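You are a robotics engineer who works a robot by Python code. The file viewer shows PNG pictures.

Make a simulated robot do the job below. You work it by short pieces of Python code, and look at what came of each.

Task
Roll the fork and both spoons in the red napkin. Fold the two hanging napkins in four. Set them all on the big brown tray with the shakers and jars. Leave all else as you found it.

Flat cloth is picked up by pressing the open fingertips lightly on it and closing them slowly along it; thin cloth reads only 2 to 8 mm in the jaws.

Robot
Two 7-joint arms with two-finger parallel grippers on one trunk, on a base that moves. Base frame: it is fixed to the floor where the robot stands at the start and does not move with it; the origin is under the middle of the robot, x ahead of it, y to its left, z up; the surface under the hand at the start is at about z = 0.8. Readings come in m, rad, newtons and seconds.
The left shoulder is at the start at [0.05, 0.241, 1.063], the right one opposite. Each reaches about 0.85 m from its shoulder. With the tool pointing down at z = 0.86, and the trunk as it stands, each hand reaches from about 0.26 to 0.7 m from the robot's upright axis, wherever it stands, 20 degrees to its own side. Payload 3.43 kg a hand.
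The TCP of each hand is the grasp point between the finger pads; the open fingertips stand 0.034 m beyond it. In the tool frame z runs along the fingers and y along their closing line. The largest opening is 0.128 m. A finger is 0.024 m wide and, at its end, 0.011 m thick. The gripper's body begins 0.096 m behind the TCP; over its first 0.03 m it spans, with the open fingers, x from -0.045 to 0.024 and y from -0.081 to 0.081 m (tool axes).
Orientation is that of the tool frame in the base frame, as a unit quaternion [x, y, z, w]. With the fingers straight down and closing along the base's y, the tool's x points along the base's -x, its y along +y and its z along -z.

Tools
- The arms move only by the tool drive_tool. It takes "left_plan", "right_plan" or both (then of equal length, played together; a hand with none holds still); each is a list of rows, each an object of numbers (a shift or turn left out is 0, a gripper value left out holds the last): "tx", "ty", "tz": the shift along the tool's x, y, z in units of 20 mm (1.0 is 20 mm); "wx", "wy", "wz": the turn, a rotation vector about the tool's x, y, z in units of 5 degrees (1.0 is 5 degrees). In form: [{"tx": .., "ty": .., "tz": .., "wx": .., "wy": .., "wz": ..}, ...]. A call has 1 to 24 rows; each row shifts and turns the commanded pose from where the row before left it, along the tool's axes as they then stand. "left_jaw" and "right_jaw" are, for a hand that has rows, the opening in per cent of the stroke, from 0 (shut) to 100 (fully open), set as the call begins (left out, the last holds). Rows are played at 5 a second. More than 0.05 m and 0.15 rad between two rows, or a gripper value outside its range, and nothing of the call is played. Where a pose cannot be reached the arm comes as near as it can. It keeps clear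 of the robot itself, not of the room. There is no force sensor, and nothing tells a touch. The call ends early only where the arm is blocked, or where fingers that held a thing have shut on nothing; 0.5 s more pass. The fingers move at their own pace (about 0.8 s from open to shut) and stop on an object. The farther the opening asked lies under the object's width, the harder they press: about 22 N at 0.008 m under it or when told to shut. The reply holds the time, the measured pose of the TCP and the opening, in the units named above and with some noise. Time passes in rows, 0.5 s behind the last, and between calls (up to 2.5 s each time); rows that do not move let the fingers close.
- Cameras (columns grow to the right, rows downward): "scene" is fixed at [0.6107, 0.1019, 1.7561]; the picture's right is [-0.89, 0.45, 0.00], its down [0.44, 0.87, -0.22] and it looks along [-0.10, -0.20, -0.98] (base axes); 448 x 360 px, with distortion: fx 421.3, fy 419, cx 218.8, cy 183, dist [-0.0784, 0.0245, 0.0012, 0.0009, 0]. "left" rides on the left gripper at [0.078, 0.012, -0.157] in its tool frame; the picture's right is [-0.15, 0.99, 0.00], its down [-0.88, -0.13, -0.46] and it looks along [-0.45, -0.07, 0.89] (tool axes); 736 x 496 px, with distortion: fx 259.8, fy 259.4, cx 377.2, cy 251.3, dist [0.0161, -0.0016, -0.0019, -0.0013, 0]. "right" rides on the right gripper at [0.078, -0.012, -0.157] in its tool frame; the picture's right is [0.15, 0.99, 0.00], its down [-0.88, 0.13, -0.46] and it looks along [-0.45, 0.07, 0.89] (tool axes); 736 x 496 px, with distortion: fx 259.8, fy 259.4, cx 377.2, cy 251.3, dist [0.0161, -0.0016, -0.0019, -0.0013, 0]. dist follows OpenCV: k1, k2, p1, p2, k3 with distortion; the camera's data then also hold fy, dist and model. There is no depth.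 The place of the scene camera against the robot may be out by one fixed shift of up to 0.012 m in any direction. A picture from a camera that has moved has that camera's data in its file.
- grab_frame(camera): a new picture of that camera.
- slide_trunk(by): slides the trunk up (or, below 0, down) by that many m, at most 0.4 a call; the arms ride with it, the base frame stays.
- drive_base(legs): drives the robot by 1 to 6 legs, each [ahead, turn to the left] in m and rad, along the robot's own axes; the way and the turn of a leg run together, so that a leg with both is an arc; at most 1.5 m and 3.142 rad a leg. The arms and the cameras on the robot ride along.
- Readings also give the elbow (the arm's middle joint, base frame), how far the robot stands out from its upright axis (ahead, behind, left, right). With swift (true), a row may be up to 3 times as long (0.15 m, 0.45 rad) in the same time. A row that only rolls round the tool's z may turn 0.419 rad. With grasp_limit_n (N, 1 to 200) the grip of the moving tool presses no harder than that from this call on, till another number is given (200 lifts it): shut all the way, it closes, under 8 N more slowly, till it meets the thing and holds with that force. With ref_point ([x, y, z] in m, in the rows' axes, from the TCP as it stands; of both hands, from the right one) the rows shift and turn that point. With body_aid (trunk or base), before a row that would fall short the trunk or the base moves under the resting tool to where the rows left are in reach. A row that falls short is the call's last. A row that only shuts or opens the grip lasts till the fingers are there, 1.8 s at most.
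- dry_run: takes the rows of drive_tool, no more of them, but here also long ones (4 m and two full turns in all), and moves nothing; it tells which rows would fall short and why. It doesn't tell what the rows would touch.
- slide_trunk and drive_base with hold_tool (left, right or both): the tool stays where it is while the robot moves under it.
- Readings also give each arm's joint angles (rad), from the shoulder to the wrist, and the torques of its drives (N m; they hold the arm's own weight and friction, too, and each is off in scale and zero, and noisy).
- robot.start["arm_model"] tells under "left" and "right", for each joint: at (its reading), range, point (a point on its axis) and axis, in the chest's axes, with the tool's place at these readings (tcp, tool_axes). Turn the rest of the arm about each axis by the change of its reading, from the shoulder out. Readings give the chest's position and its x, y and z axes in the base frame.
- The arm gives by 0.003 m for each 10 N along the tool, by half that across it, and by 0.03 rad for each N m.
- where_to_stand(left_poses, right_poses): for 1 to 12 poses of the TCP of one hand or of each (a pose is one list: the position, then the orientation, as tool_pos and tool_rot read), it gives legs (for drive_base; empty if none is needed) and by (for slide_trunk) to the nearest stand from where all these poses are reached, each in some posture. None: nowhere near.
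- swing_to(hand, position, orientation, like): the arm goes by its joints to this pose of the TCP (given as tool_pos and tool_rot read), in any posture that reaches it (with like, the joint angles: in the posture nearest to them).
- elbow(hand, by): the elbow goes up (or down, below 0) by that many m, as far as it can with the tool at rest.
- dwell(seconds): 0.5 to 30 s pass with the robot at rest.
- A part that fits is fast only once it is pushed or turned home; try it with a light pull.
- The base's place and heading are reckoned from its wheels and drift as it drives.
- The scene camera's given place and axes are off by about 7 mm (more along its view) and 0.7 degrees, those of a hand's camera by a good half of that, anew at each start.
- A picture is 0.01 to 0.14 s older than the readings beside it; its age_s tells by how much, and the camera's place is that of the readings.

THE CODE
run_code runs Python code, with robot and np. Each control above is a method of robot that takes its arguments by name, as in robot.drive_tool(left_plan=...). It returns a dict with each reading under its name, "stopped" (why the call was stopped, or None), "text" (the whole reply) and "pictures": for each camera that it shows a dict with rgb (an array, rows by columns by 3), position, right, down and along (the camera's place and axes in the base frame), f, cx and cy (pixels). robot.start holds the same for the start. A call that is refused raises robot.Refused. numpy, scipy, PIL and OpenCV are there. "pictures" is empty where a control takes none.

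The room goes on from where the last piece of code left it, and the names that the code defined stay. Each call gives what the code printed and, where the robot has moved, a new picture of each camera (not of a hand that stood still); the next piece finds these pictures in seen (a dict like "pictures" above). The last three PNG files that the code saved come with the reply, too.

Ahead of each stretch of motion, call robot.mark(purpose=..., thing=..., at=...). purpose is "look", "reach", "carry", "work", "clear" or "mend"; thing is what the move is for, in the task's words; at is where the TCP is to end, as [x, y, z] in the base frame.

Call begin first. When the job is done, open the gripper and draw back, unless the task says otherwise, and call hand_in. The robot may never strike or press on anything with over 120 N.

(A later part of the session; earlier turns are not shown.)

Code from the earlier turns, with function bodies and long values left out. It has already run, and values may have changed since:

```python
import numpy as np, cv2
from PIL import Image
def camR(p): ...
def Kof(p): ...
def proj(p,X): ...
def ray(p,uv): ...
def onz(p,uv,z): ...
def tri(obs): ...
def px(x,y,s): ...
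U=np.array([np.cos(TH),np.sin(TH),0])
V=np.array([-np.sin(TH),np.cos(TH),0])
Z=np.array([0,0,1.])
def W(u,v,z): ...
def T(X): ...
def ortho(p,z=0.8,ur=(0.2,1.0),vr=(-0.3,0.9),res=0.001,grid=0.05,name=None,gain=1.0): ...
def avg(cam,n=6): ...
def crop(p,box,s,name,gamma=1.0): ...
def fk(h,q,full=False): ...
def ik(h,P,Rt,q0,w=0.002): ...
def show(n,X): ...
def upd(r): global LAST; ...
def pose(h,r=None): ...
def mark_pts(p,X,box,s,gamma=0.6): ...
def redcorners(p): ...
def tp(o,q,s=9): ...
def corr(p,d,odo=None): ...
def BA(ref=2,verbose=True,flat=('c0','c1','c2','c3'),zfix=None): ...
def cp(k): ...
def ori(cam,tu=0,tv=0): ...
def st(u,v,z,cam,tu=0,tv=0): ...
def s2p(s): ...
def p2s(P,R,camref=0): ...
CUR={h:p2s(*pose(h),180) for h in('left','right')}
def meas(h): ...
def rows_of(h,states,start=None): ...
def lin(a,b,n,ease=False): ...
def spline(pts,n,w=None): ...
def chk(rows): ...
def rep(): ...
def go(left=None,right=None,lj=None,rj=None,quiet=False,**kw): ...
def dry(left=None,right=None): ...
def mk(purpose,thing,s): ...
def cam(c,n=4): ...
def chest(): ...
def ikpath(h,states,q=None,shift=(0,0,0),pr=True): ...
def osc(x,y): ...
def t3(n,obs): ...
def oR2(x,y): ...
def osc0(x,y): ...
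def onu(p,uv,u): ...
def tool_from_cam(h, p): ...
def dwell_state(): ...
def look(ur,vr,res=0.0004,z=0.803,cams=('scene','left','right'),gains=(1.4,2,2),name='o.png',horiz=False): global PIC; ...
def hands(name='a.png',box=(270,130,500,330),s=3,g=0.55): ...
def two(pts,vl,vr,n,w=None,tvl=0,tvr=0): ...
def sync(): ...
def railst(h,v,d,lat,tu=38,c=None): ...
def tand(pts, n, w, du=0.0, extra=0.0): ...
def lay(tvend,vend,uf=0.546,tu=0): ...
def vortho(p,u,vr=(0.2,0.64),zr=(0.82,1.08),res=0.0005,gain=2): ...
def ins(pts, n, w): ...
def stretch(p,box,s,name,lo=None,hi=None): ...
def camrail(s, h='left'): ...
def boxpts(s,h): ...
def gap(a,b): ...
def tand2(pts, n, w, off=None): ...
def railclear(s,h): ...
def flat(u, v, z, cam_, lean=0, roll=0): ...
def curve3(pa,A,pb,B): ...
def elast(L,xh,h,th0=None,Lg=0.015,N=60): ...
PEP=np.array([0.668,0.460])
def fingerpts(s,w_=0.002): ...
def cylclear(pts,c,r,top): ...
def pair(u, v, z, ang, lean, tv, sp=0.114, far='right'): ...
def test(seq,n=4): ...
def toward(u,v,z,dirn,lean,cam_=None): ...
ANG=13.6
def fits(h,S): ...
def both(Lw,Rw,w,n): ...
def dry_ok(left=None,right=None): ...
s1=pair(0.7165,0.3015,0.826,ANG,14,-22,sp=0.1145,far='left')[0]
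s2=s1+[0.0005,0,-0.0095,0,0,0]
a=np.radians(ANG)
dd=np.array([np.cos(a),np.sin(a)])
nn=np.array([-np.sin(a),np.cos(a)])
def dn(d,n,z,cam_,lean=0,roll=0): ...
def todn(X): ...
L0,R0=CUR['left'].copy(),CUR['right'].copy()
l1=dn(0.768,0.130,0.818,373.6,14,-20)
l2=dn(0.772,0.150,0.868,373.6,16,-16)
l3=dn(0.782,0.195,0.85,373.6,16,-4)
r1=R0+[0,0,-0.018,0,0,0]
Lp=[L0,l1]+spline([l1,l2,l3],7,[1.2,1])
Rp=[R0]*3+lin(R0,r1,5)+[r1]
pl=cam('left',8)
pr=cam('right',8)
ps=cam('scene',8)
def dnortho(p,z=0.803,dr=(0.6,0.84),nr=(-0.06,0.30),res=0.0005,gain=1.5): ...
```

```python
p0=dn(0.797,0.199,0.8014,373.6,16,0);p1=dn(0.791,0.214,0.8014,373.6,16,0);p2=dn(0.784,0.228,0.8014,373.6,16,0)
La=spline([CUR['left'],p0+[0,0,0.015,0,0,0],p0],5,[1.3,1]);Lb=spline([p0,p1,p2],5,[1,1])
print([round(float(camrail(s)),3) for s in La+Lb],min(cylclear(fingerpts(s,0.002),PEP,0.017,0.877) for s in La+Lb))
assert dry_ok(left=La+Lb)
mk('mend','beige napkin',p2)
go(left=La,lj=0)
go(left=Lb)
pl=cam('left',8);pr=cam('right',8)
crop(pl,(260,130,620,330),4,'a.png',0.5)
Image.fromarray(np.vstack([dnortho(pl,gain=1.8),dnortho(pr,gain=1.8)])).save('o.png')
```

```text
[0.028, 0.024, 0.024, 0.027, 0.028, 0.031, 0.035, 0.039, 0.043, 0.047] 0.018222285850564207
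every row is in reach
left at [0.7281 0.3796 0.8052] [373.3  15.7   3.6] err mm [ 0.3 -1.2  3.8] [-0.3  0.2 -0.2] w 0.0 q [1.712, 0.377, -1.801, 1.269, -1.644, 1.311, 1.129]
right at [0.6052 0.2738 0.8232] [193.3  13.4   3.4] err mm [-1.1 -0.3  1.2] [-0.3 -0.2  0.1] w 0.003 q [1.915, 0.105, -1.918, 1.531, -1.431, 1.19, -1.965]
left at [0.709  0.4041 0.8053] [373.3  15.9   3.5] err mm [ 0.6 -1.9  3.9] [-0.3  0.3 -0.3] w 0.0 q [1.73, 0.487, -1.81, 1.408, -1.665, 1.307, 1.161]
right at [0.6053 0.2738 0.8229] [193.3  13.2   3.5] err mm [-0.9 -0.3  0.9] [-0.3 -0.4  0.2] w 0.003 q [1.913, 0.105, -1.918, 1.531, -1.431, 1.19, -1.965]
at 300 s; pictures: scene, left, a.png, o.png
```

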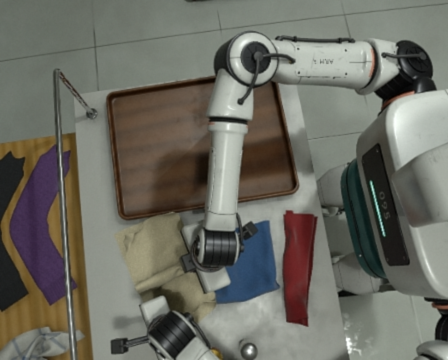

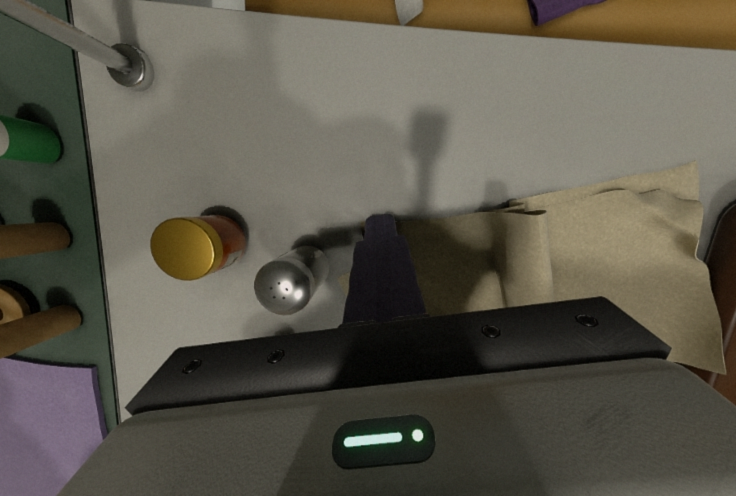

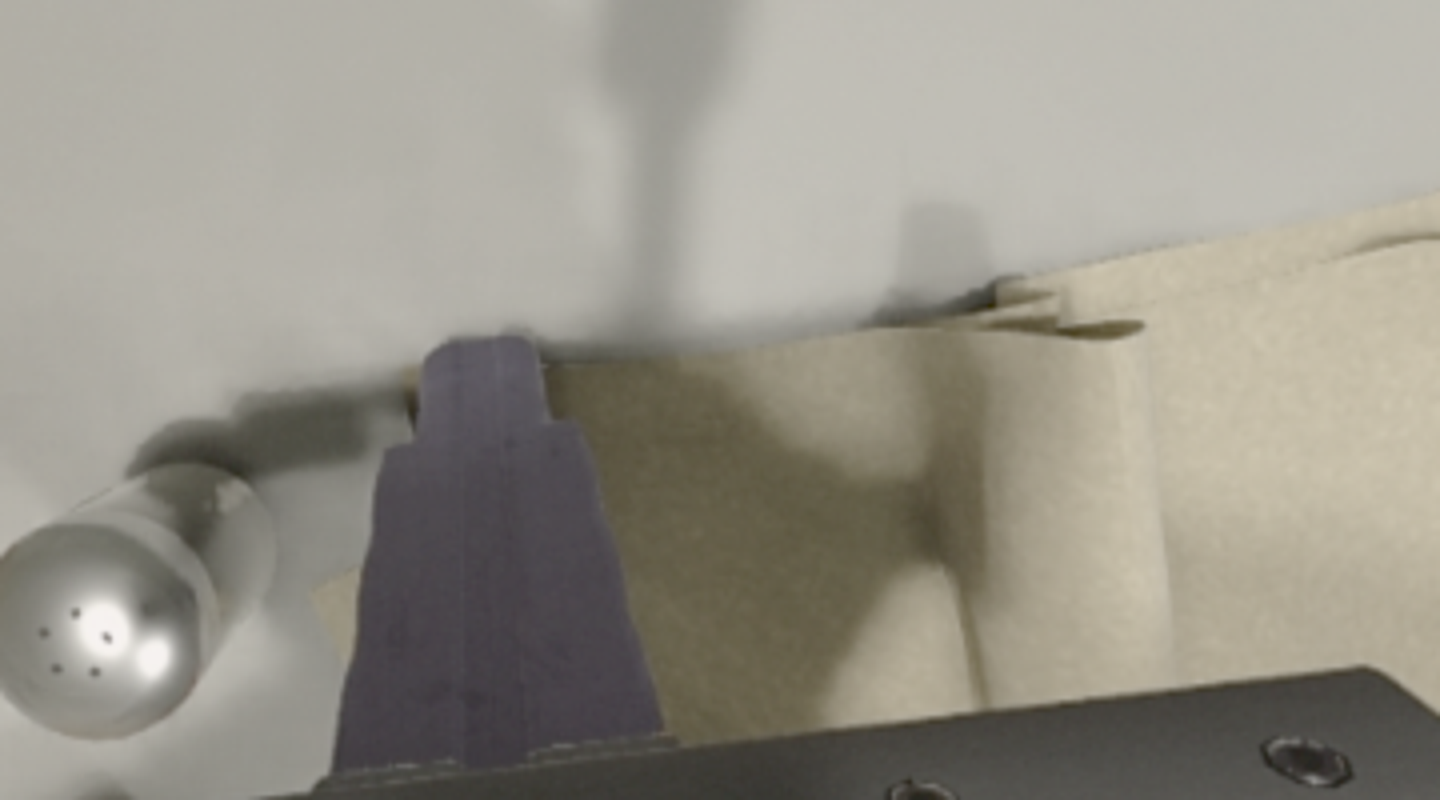

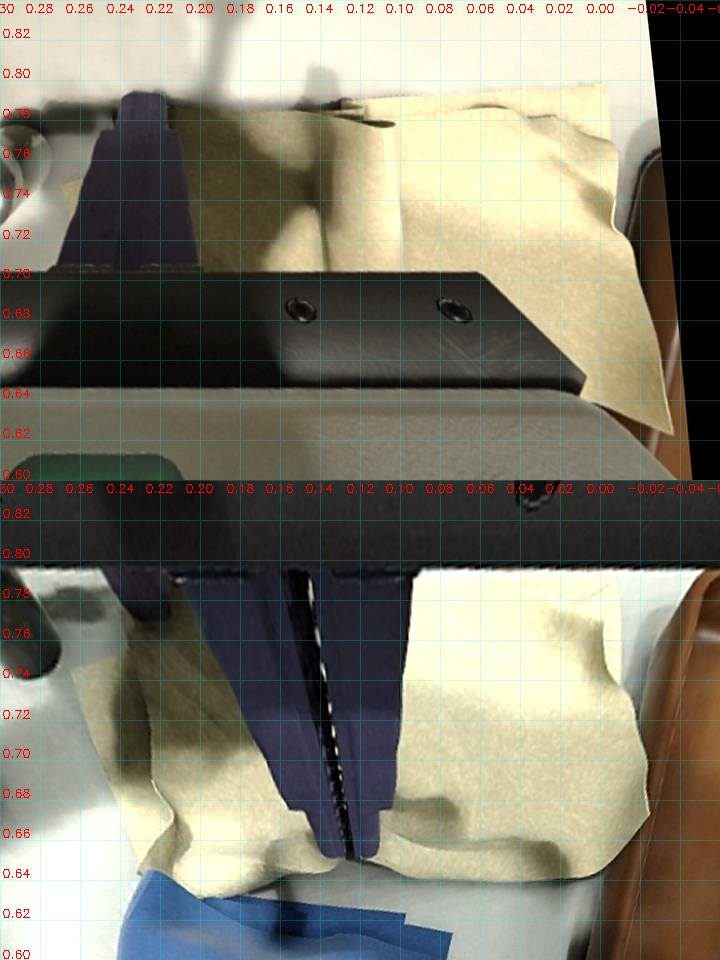

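```python
q0=dn(0.791,0.210,0.802,373.6,16,0);q1=dn(0.7915,0.205,0.813,373.6,15,0);q2=dn(0.792,0.200,0.8020,373.6,15,0)
print([round(float(camrail(s)),3) for s in(q0,q1,q2)])
go(left=lin(CUR['left'],q0,3)+[q1],quiet=True)
go(left=[q1+[0,-0.004,0,0,0,0]]+lin(q1+[0,-0.004,0,0,0,0],q2,2),lj=26)
pl=cam('left',8);pr=cam('right',8)
Image.fromarray(np.vstack([dnortho(pl,gain=1.9,dr=(0.68,0.84),nr=(0.08,0.30),res=0.0003),dnortho(pr,gain=1.9,dr=(0.68,0.84),nr=(0.08,0.30),res=0.0003)])).save('o.png')
```

```text
[0.036, 0.028, 0.029]
left at [0.7236 0.379  0.8051] [373.4  14.5   3.2] err mm [ 0.8 -1.6  3.1] [-0.2 -0.1 -0.3] w 0.026 q [1.709, 0.38, -1.789, 1.269, -1.632, 1.328, 1.121]
right at [0.6054 0.2737 0.823 ] [193.3  13.4   3.4] err mm [-0.8 -0.4  1. ] [-0.3 -0.2  0.1] w 0.003 q [1.915, 0.105, -1.918, 1.531, -1.431, 1.19, -1.965]
at 302 s; pictures: scene, left, o.png
```

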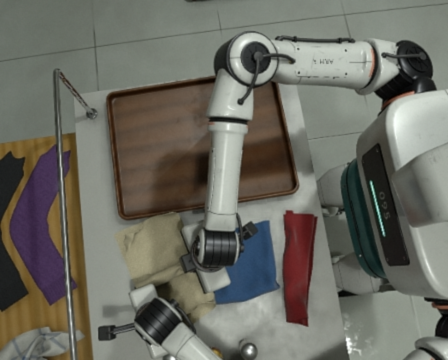

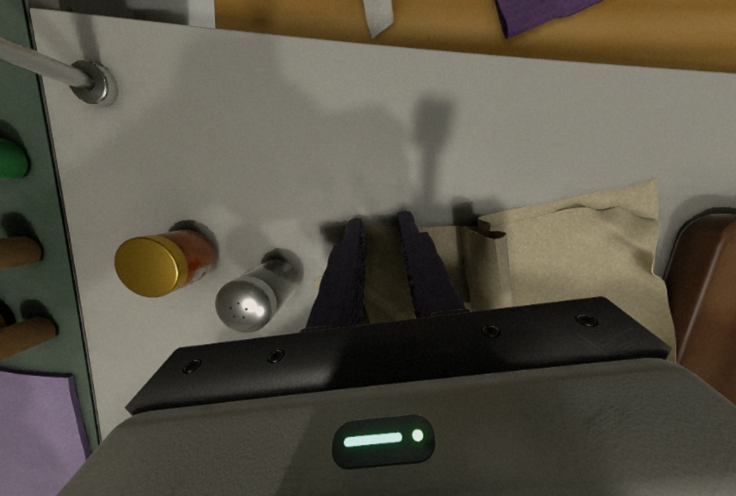

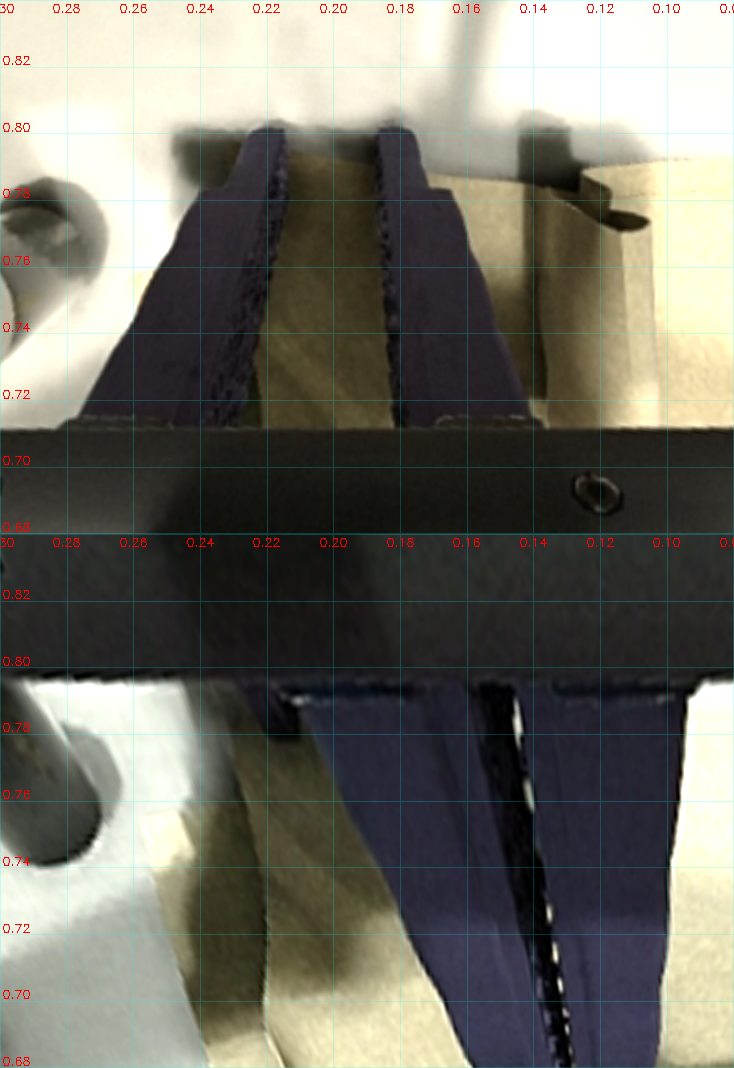

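```python
q3=dn(0.792,0.194,0.8020,373.6,15,0)
go(left=[q2]*2+lin(q2,q3,4)+[q3]*2,lj=0,grasp_limit_n=7.5)
q4=dn(0.776,0.205,0.85,373.6,17,3)
Lp=spline([q3,dn(0.789,0.194,0.82,373.6,16.5,0),q4],5,[1,1.3]);print([round(float(camrail(s)),3) for s in Lp])
go(left=Lp,lj=0,grasp_limit_n=12)
pl=cam('left',8);pr=cam('right',8)
crop(pl,(260,130,620,330),4,'a.png',0.5);crop(pr,(330,180,560,330),5,'b.png',0.5)
Image.fromarray(np.vstack([dnortho(pl,gain=1.9,dr=(0.68,0.84),nr=(0.08,0.30),res=0.0003),dnortho(pr,gain=1.9,dr=(0.68,0.84),nr=(0.08,0.30),res=0.0003)])).save('o.png')
```

```text
left at [0.7249 0.3732 0.8051] [373.6  14.9   3.7] err mm [ 0.7 -1.6  3.1] [-0.   0.3  0.2] w 0.0 q [1.707, 0.36, -1.791, 1.257, -1.637, 1.332, 1.134]
right at [0.6053 0.2738 0.823 ] [193.3  13.4   3.4] err mm [-1.  -0.3  1. ] [-0.3 -0.2  0.1] w 0.003 q [1.915, 0.105, -1.918, 1.531, -1.431, 1.19, -1.965]
[0.03, 0.031, 0.031, 0.035, 0.043]
left at [0.7067 0.3806 0.8516] [373.8  15.6   6.9] err mm [ 0.7 -1.1  1.6] [ 0.2 -0.2 -0. ] w 0.0 q [1.819, 0.384, -1.806, 1.36, -1.609, 1.417, 1.203]
right at [0.6056 0.2739 0.8225] [193.3  13.2   3.5] err mm [-0.6 -0.2  0.5] [-0.3 -0.4  0.2] w 0.003 q [1.913, 0.105, -1.92, 1.531, -1.433, 1.189, -1.965]
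at 307 s; pictures: scene, left, a.png, b.png, o.png
```

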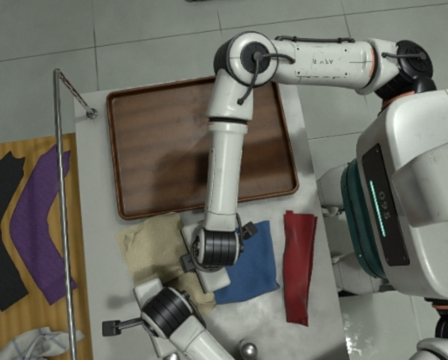

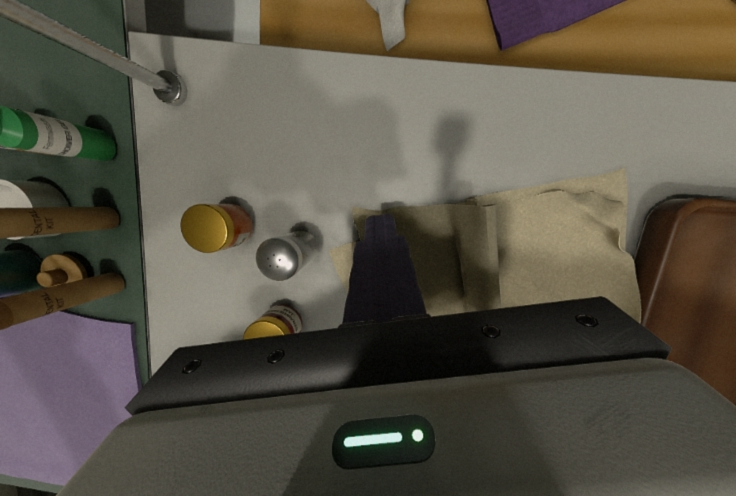

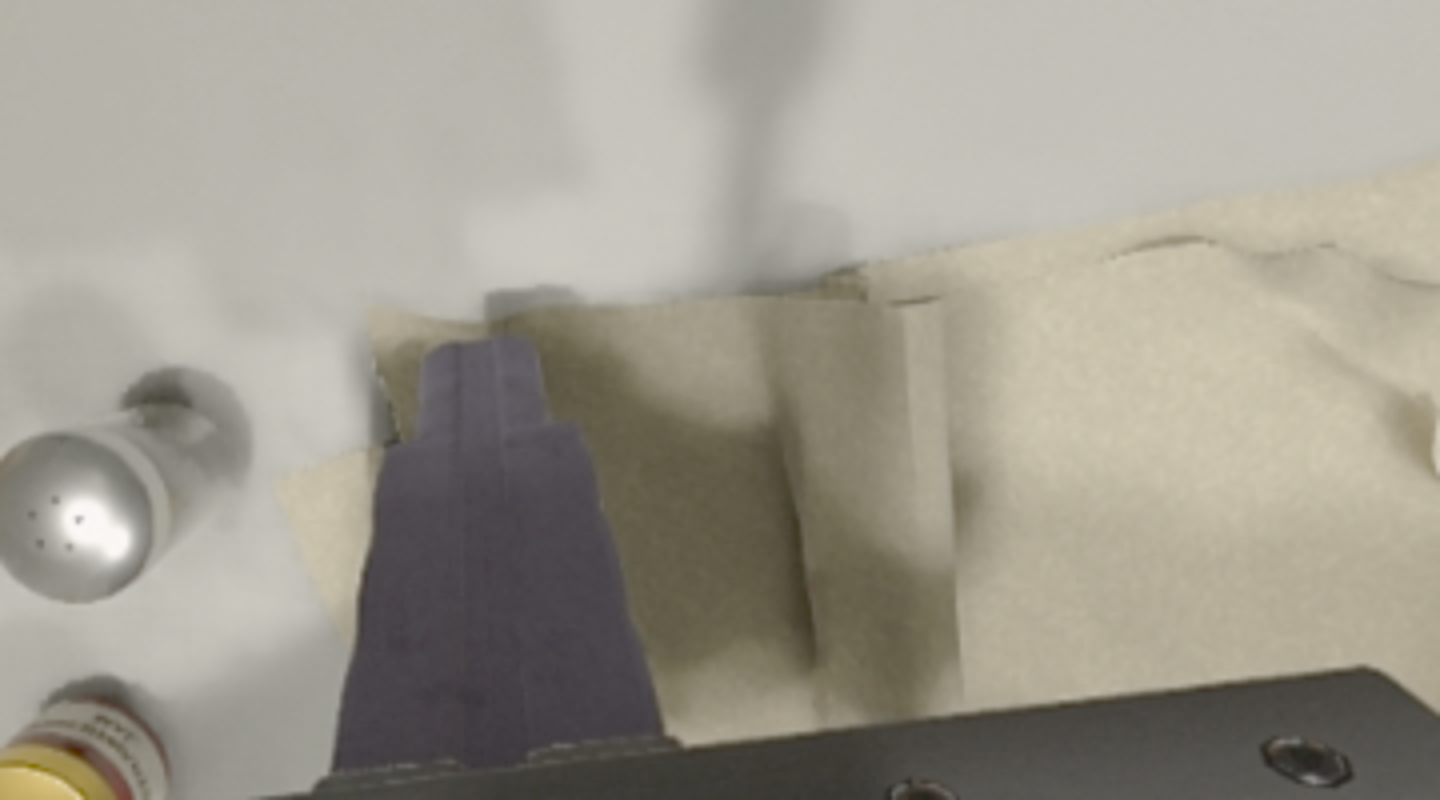

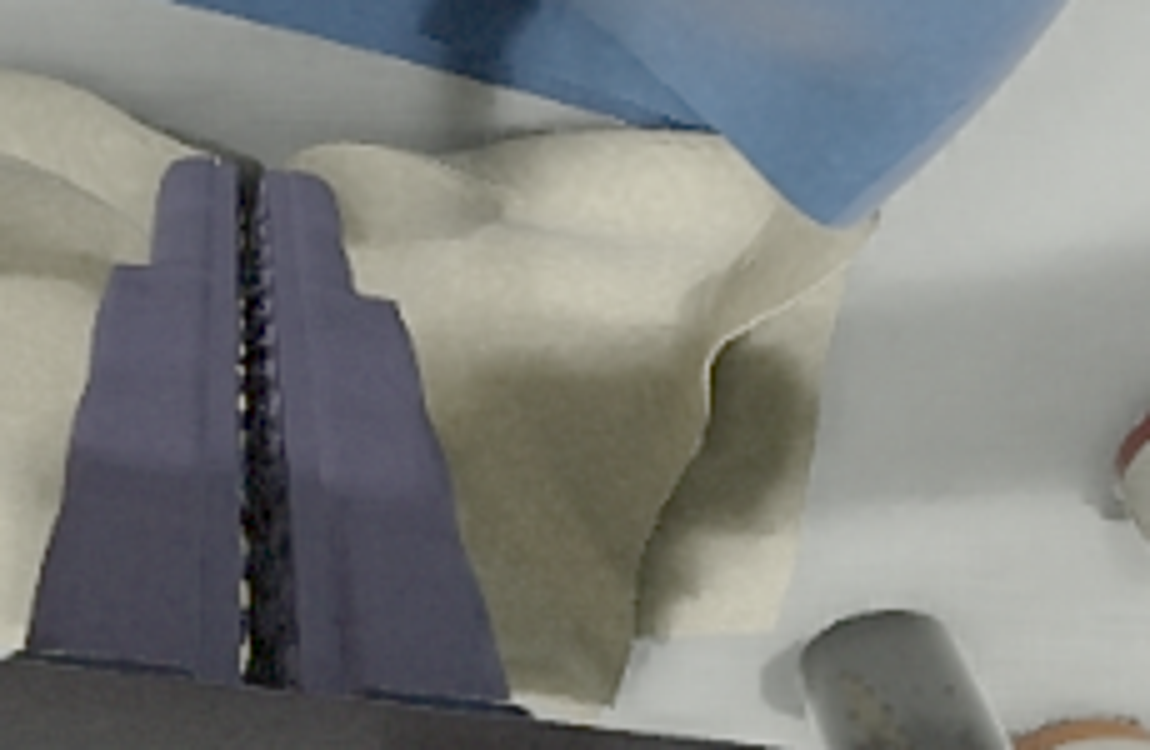

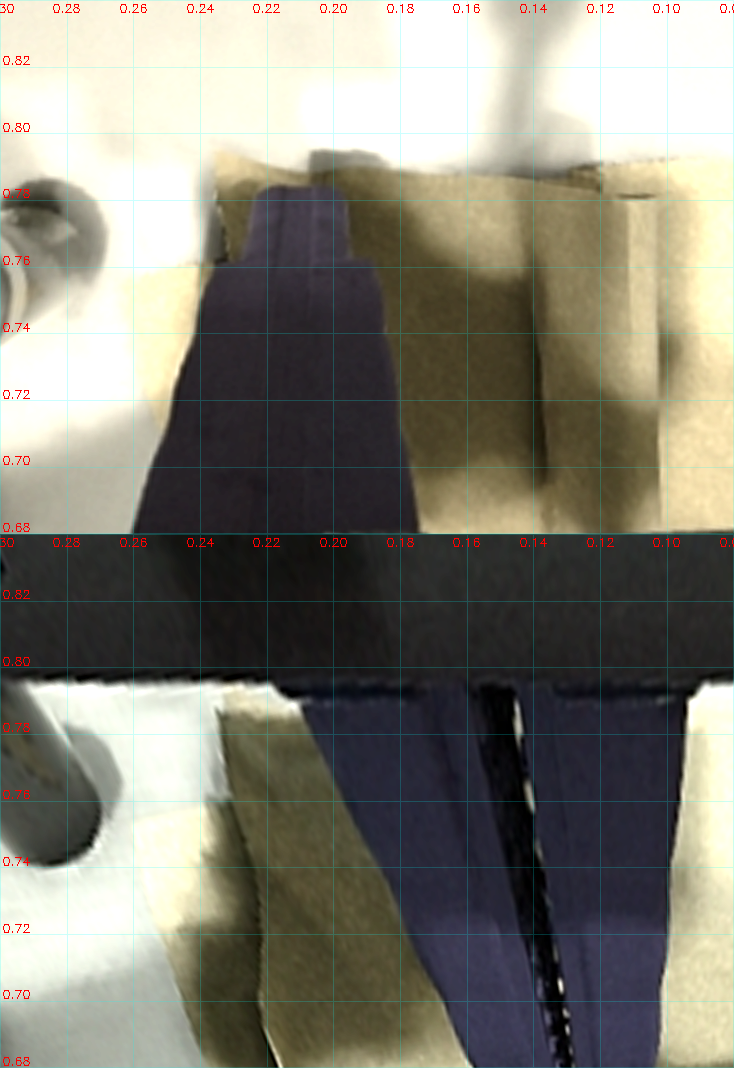

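```python
q2=dn(0.747,0.2035,0.8006,373.6,2,0)
Lp=spline([CUR['left'],dn(0.752,0.204,0.83,373.6,6,0),q2],5,[1,1.2])
print([round(float(camrail(s)),3) for s in Lp],[round(float(gap(s,CUR['right'])),3) for s in Lp]);assert dry_ok(left=Lp)
mk('mend','beige napkin',q2)
go(left=Lp,lj=24)
pl=cam('left',8);pr=cam('right',8)
Image.fromarray(np.vstack([dnortho(pl,gain=1.9,dr=(0.68,0.82),nr=(0.08,0.30),res=0.0003),dnortho(pr,gain=1.9,dr=(0.68,0.82),nr=(0.08,0.30),res=0.0003)])).save('o.png')
```

```text
[0.036, 0.033, 0.03, 0.026, 0.025] [0.028, 0.028, 0.031, 0.033, 0.031]
every row is in reach
left at [0.6782 0.3721 0.8027] [373.5   1.9   0.5] err mm [ 0.  -1.3  2.1] [-0.1 -0.1  0.1] w 0.024 q [1.695, 0.363, -1.759, 1.192, -1.438, 1.464, 1.021]
right at [0.6054 0.2738 0.823 ] [193.3  13.2   3.5] err mm [-0.8 -0.3  1. ] [-0.3 -0.4  0.2] w 0.003 q [1.913, 0.105, -1.92, 1.531, -1.433, 1.189, -1.965]
at 308 s; pictures: scene, left, o.png
```

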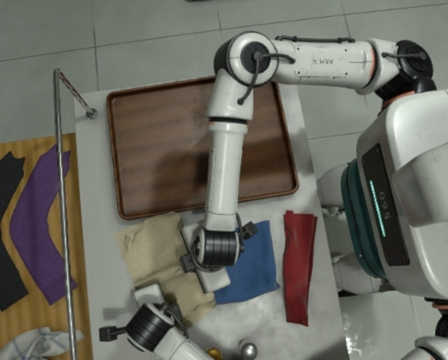

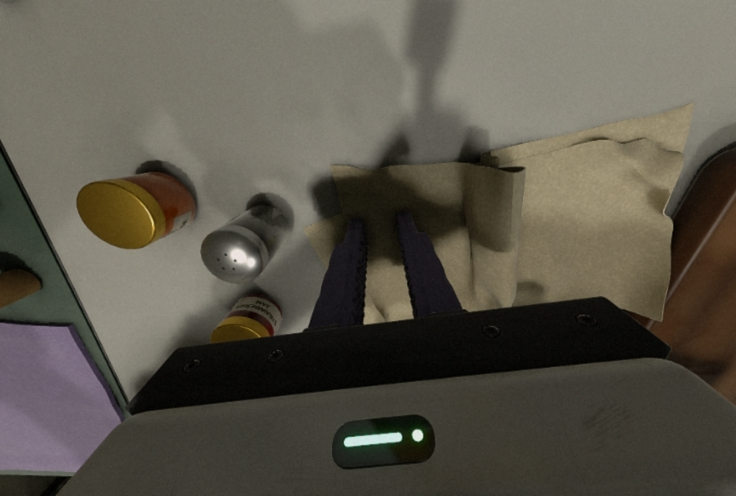

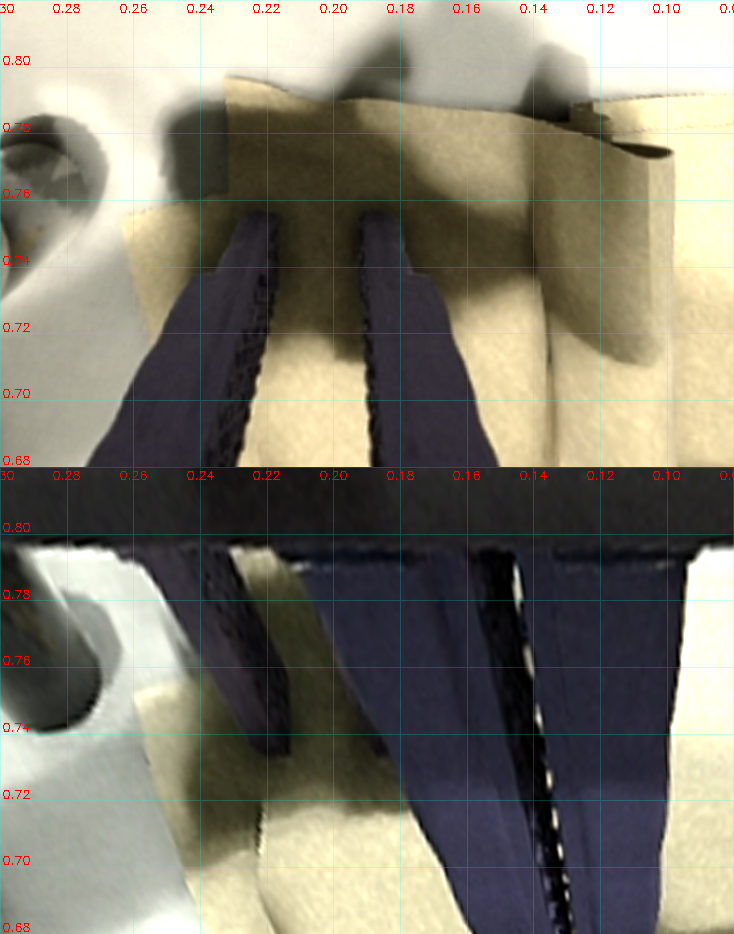

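```python
import inspect
print(CUR)
hands('h.png')
```

```text
{'left': array([  0.67820345,   0.37344522,   0.8006    , 373.6       ,   1.943922  ,   0.47028423]), 'right': array([  0.60621047,   0.27407623,   0.822     , 193.6       ,  13.60745401,   3.29198958])}
at 308 s; pictures: h.png
```

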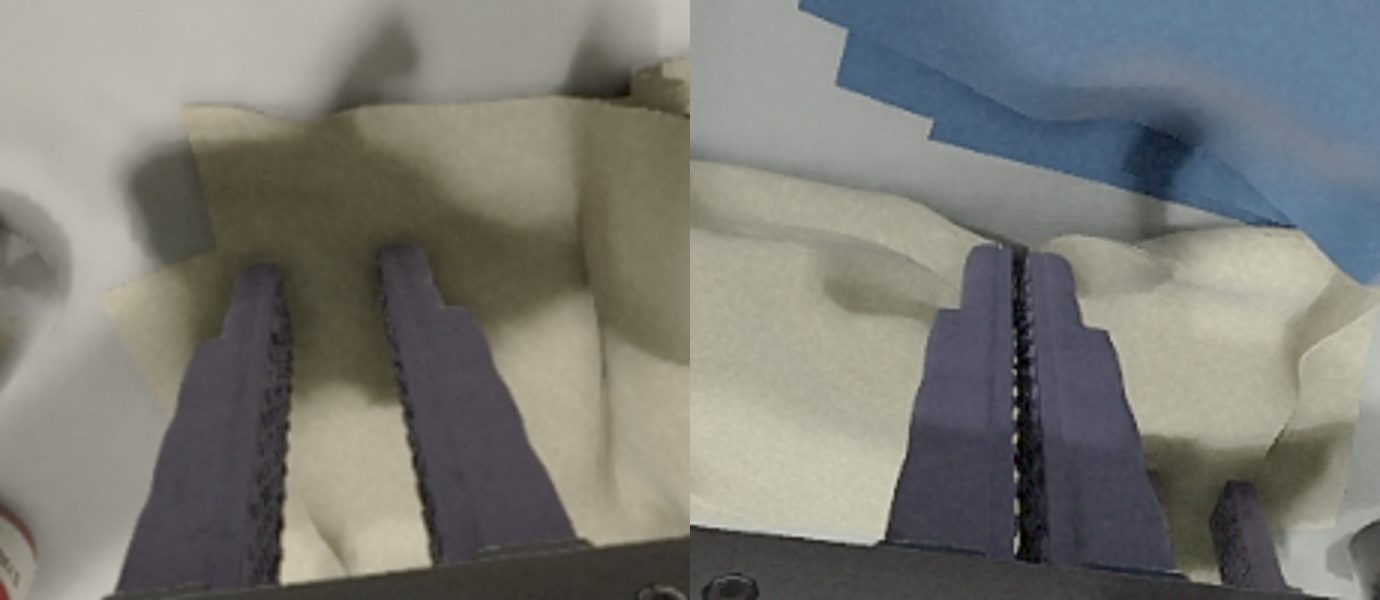

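```python
q2=dn(0.747,0.2035,0.8000,373.6,2,0)
mk('mend','beige napkin corner',q2)
r=go(left=[q2],quiet=False)
r=go(left=[q2,q2],lj=0,grasp_limit_n=7.5)
print(r['text'][:1500])
hands('h.png')
```

```text
left at [0.6781 0.3721 0.8027] [373.5   1.9   0.5] err mm [-0.1 -1.3  2.7] [-0.1 -0.1  0.1] w 0.024 q [1.695, 0.363, -1.759, 1.194, -1.438, 1.464, 1.021]
right at [0.6054 0.2738 0.8228] [193.3  13.2   3.5] err mm [-0.8 -0.3  0.8] [-0.3 -0.4  0.2] w 0.003 q [1.913, 0.105, -1.92, 1.531, -1.433, 1.189, -1.965]
left at [0.6782 0.3722 0.8027] [373.5   1.8   0.7] err mm [ 0.  -1.2  2.7] [-0.1 -0.1  0.2] w 0.0 q [1.695, 0.361, -1.761, 1.19, -1.438, 1.466, 1.021]
right at [0.6053 0.2738 0.8229] [193.3  13.2   3.5] err mm [-0.9 -0.3  0.9] [-0.3 -0.4  0.2] w 0.003 q [1.913, 0.105, -1.92, 1.531, -1.433, 1.189, -1.965]
time_s: 314.0
left_tool_pos: [0.7606, 0.1351, 0.8367]
left_tool_rot: [0.999, -0.045, 0.017, -0.001]
left_width: 0.0
left_joint angles: [1.695, 0.361, -1.761, 1.19, -1.438, 1.466, 1.021]
left_joint torques: [9.14, -1.55, 6.81, -1.96, 0.18, 0.02, 0.03]
left_elbow: [0.602, 0.394, 1.096]
right_tool_pos: [0.6531, 0.0658, 0.8559]
right_tool_rot: [0.043, 0.992, -0.003, 0.119]
right_width: 0.003
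right_joint angles: [1.913, 0.105, -1.92, 1.531, -1.433, 1.189, -1.965]
right_joint torques: [12.71, 1.64, 5.44, -2.57, -0.28, -0.06, 0.07]
right_elbow: [0.428, -0.167, 1.161]
left joints allow a turn about the tool's z of: [4.014, -1.92]
trunk travel left (down, up): [-0.235, 0.166]
robot x, y, heading: [0.1727, 0.1787, -0.299]
stands out: [0.67, 0.28, 0.4, 0.32]
chest position: [0.174, 0.1779, 1.0631]
chest axes: [[0.9556, -0.2945, 0.0002], [0.2945, 0.9556, 0.0], [-0.0002, 0.0, 1.0]]
at 314 s; pictures: scene, left, h.png
```

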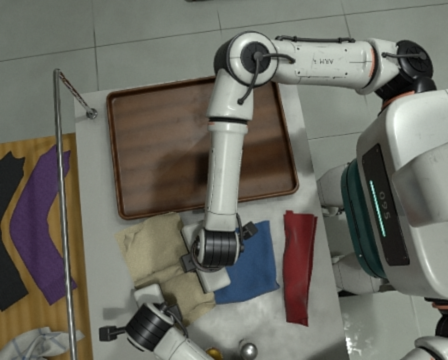

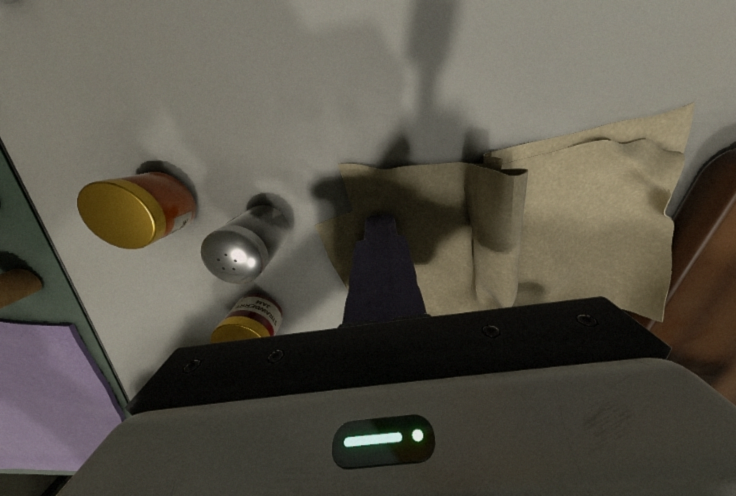

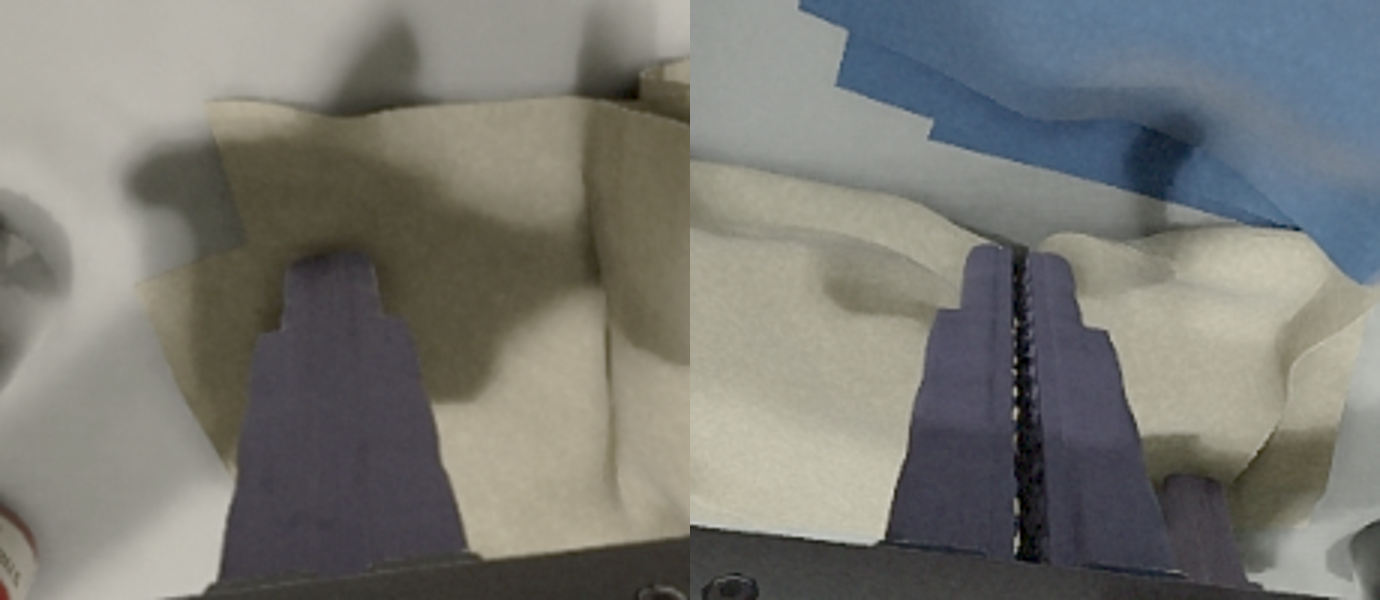

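```python
PA={c:cam(c,6) for c in('scene','left','right')}
ims=[dnortho(PA['left'],dr=(0.66,0.84),nr=(0.04,0.30),res=0.0003,gain=2.0),dnortho(PA['scene'],dr=(0.66,0.84),nr=(0.04,0.30),res=0.0003,gain=1.5)]
Image.fromarray(np.vstack(ims)).save('o.png')
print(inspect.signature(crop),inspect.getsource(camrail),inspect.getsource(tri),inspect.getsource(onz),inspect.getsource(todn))
crop(PA['left'],(300,100,560,260),5,'c.png',0.6)
```

```text
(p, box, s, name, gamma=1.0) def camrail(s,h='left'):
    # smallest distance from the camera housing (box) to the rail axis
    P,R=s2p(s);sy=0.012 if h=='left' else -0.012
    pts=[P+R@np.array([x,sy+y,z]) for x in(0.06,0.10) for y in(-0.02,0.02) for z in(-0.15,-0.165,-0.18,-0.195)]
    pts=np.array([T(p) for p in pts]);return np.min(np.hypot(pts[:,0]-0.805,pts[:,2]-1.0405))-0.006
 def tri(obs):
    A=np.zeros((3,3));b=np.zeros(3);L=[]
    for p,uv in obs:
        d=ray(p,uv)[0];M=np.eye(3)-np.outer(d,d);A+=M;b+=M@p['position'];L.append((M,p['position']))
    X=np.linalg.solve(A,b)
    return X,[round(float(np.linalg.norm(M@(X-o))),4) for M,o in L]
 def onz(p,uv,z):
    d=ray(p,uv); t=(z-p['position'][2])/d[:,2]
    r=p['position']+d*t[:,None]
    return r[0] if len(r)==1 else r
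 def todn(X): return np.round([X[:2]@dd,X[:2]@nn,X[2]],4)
at 314 s; pictures: o.png, c.png
```

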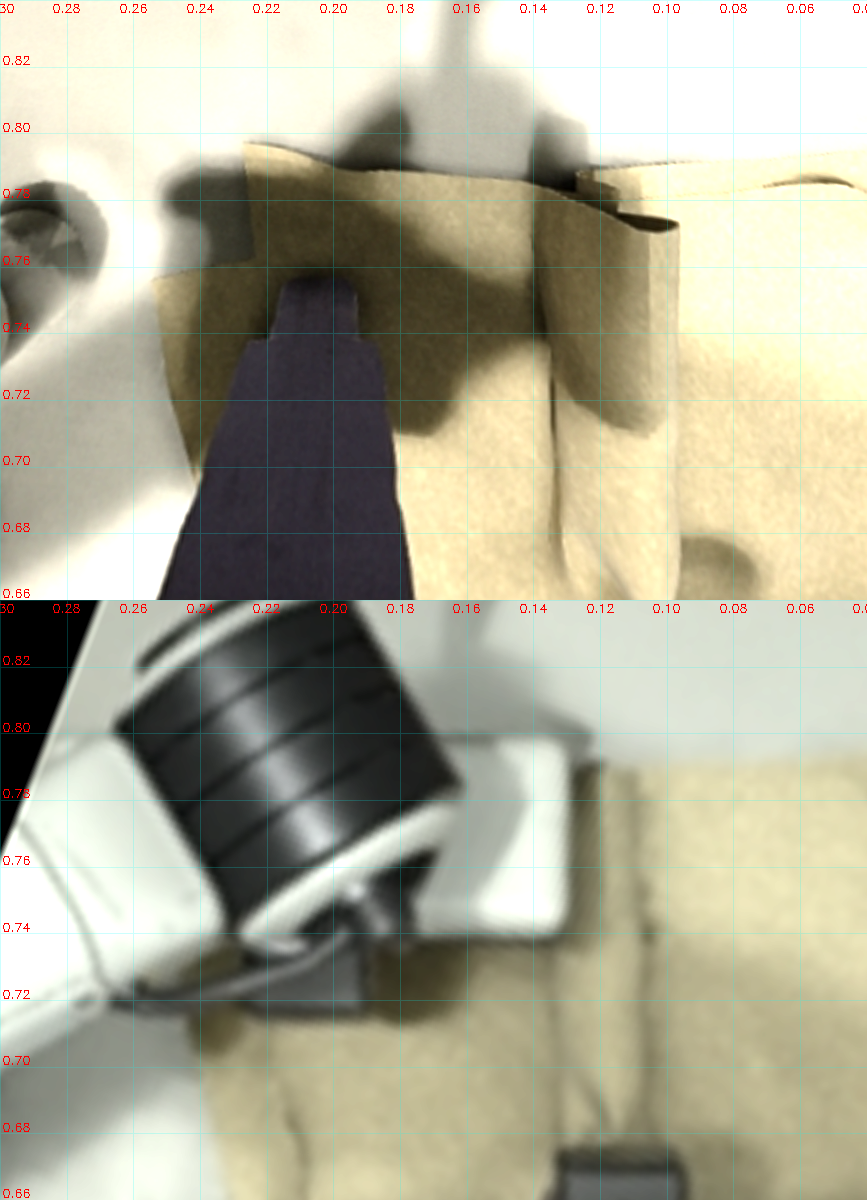

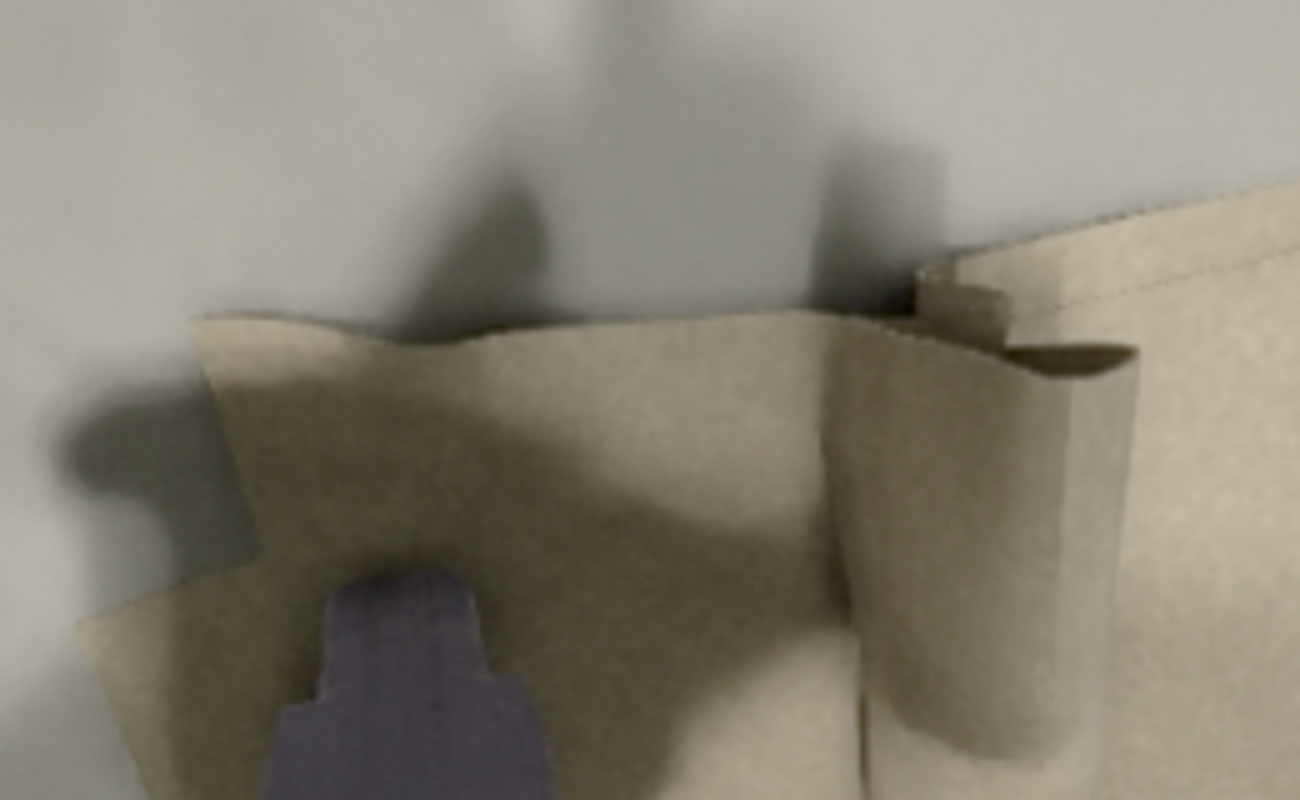

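```python
q3=dn(0.749,0.186,0.7994,373.6,2,0.4)
up1=dn(0.747,0.202,0.811,373.6,2,0.2);up2=dn(0.749,0.187,0.811,373.6,2,0.4)
print(camrail(q3),camrail(up2),gap(up2,CUR['right']))
mk('mend','beige napkin corner',q3)
go(left=[up1],quiet=True)
go(left=lin(up1,up2,3)+lin(up2,q3,4),lj=33,grasp_limit_n=20)
hands('h.png')
P1=cam('left',4);Image.fromarray(dnortho(P1,dr=(0.66,0.84),nr=(0.04,0.30),res=0.0003,gain=2.0)).save('o.png')
```

```text
0.019118734468432888 0.01783906903380489 0.03590597421530526
left at [0.6849 0.3556 0.8026] [373.5   1.8   0.7] err mm [ 0.6 -1.3  3.2] [-0.1 -0.  -0.2] w 0.033 q [1.686, 0.302, -1.754, 1.124, -1.436, 1.471, 1.016]
right at [0.6053 0.2739 0.823 ] [193.3  13.2   3.5] err mm [-0.9 -0.2  1. ] [-0.3 -0.4  0.2] w 0.003 q [1.913, 0.105, -1.92, 1.531, -1.433, 1.189, -1.965]
at 316 s; pictures: scene, left, h.png, o.png
```

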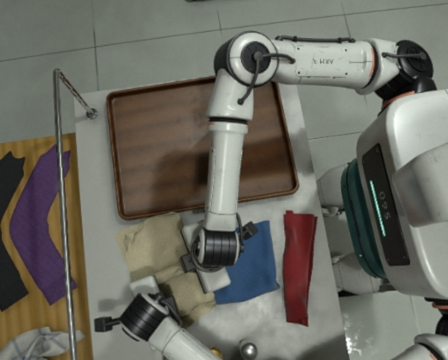

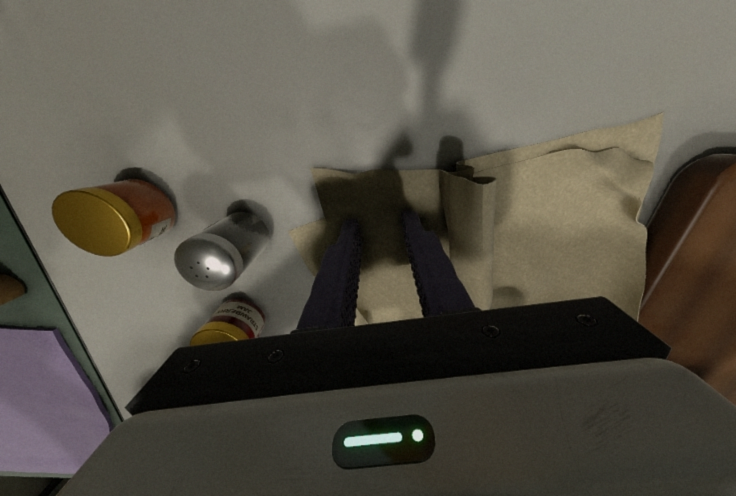

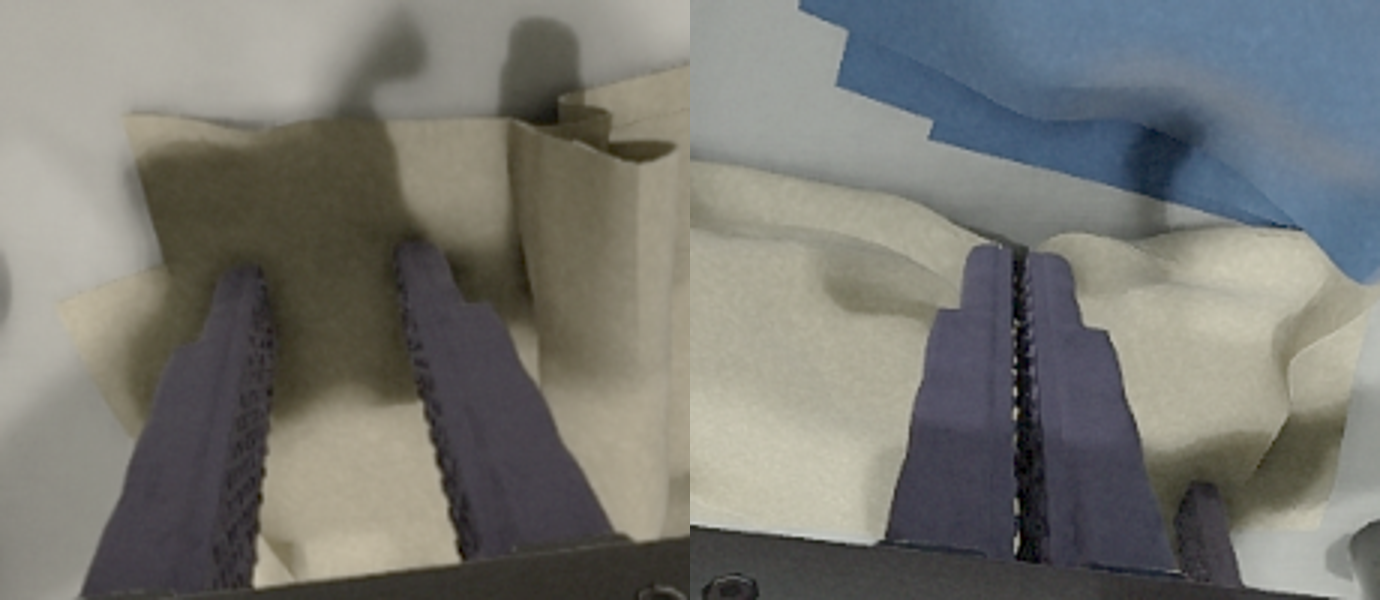

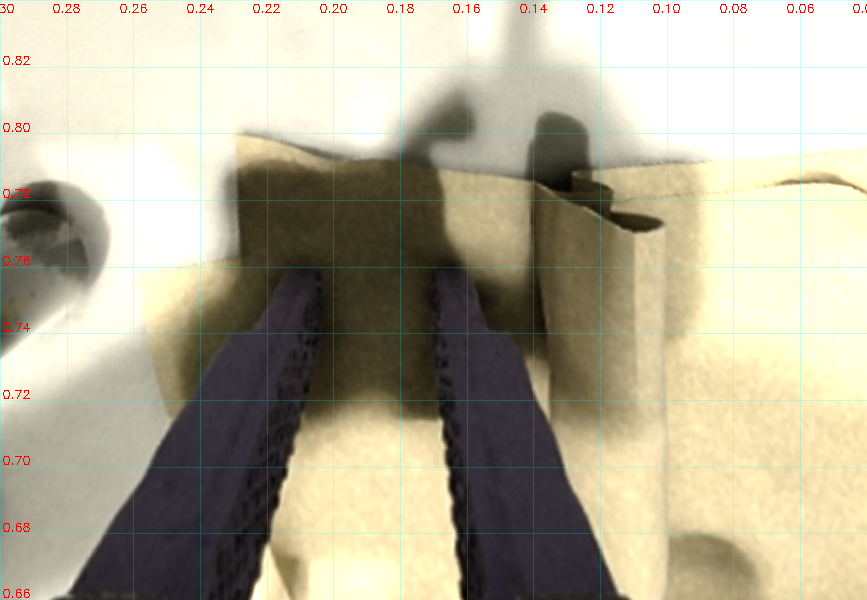

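```python
r=go(left=[q3,q3],lj=0,grasp_limit_n=7.8)
hands('h.png')
P1=cam('left',4);Image.fromarray(dnortho(P1,dr=(0.66,0.84),nr=(0.04,0.30),res=0.0003,gain=2.0)).save('o.png')
```

```text
left at [0.6854 0.3554 0.8026] [373.5   1.9   0.8] err mm [ 1.1 -1.5  3.2] [-0.1  0.1 -0.1] w 0.0095 q [1.686, 0.298, -1.754, 1.121, -1.438, 1.473, 1.014]
right at [0.6053 0.2738 0.823 ] [193.3  13.4   3.4] err mm [-0.9 -0.3  1. ] [-0.3 -0.2  0.1] w 0.003 q [1.913, 0.105, -1.92, 1.531, -1.433, 1.189, -1.965]
at 319 s; pictures: scene, left, h.png, o.png
```

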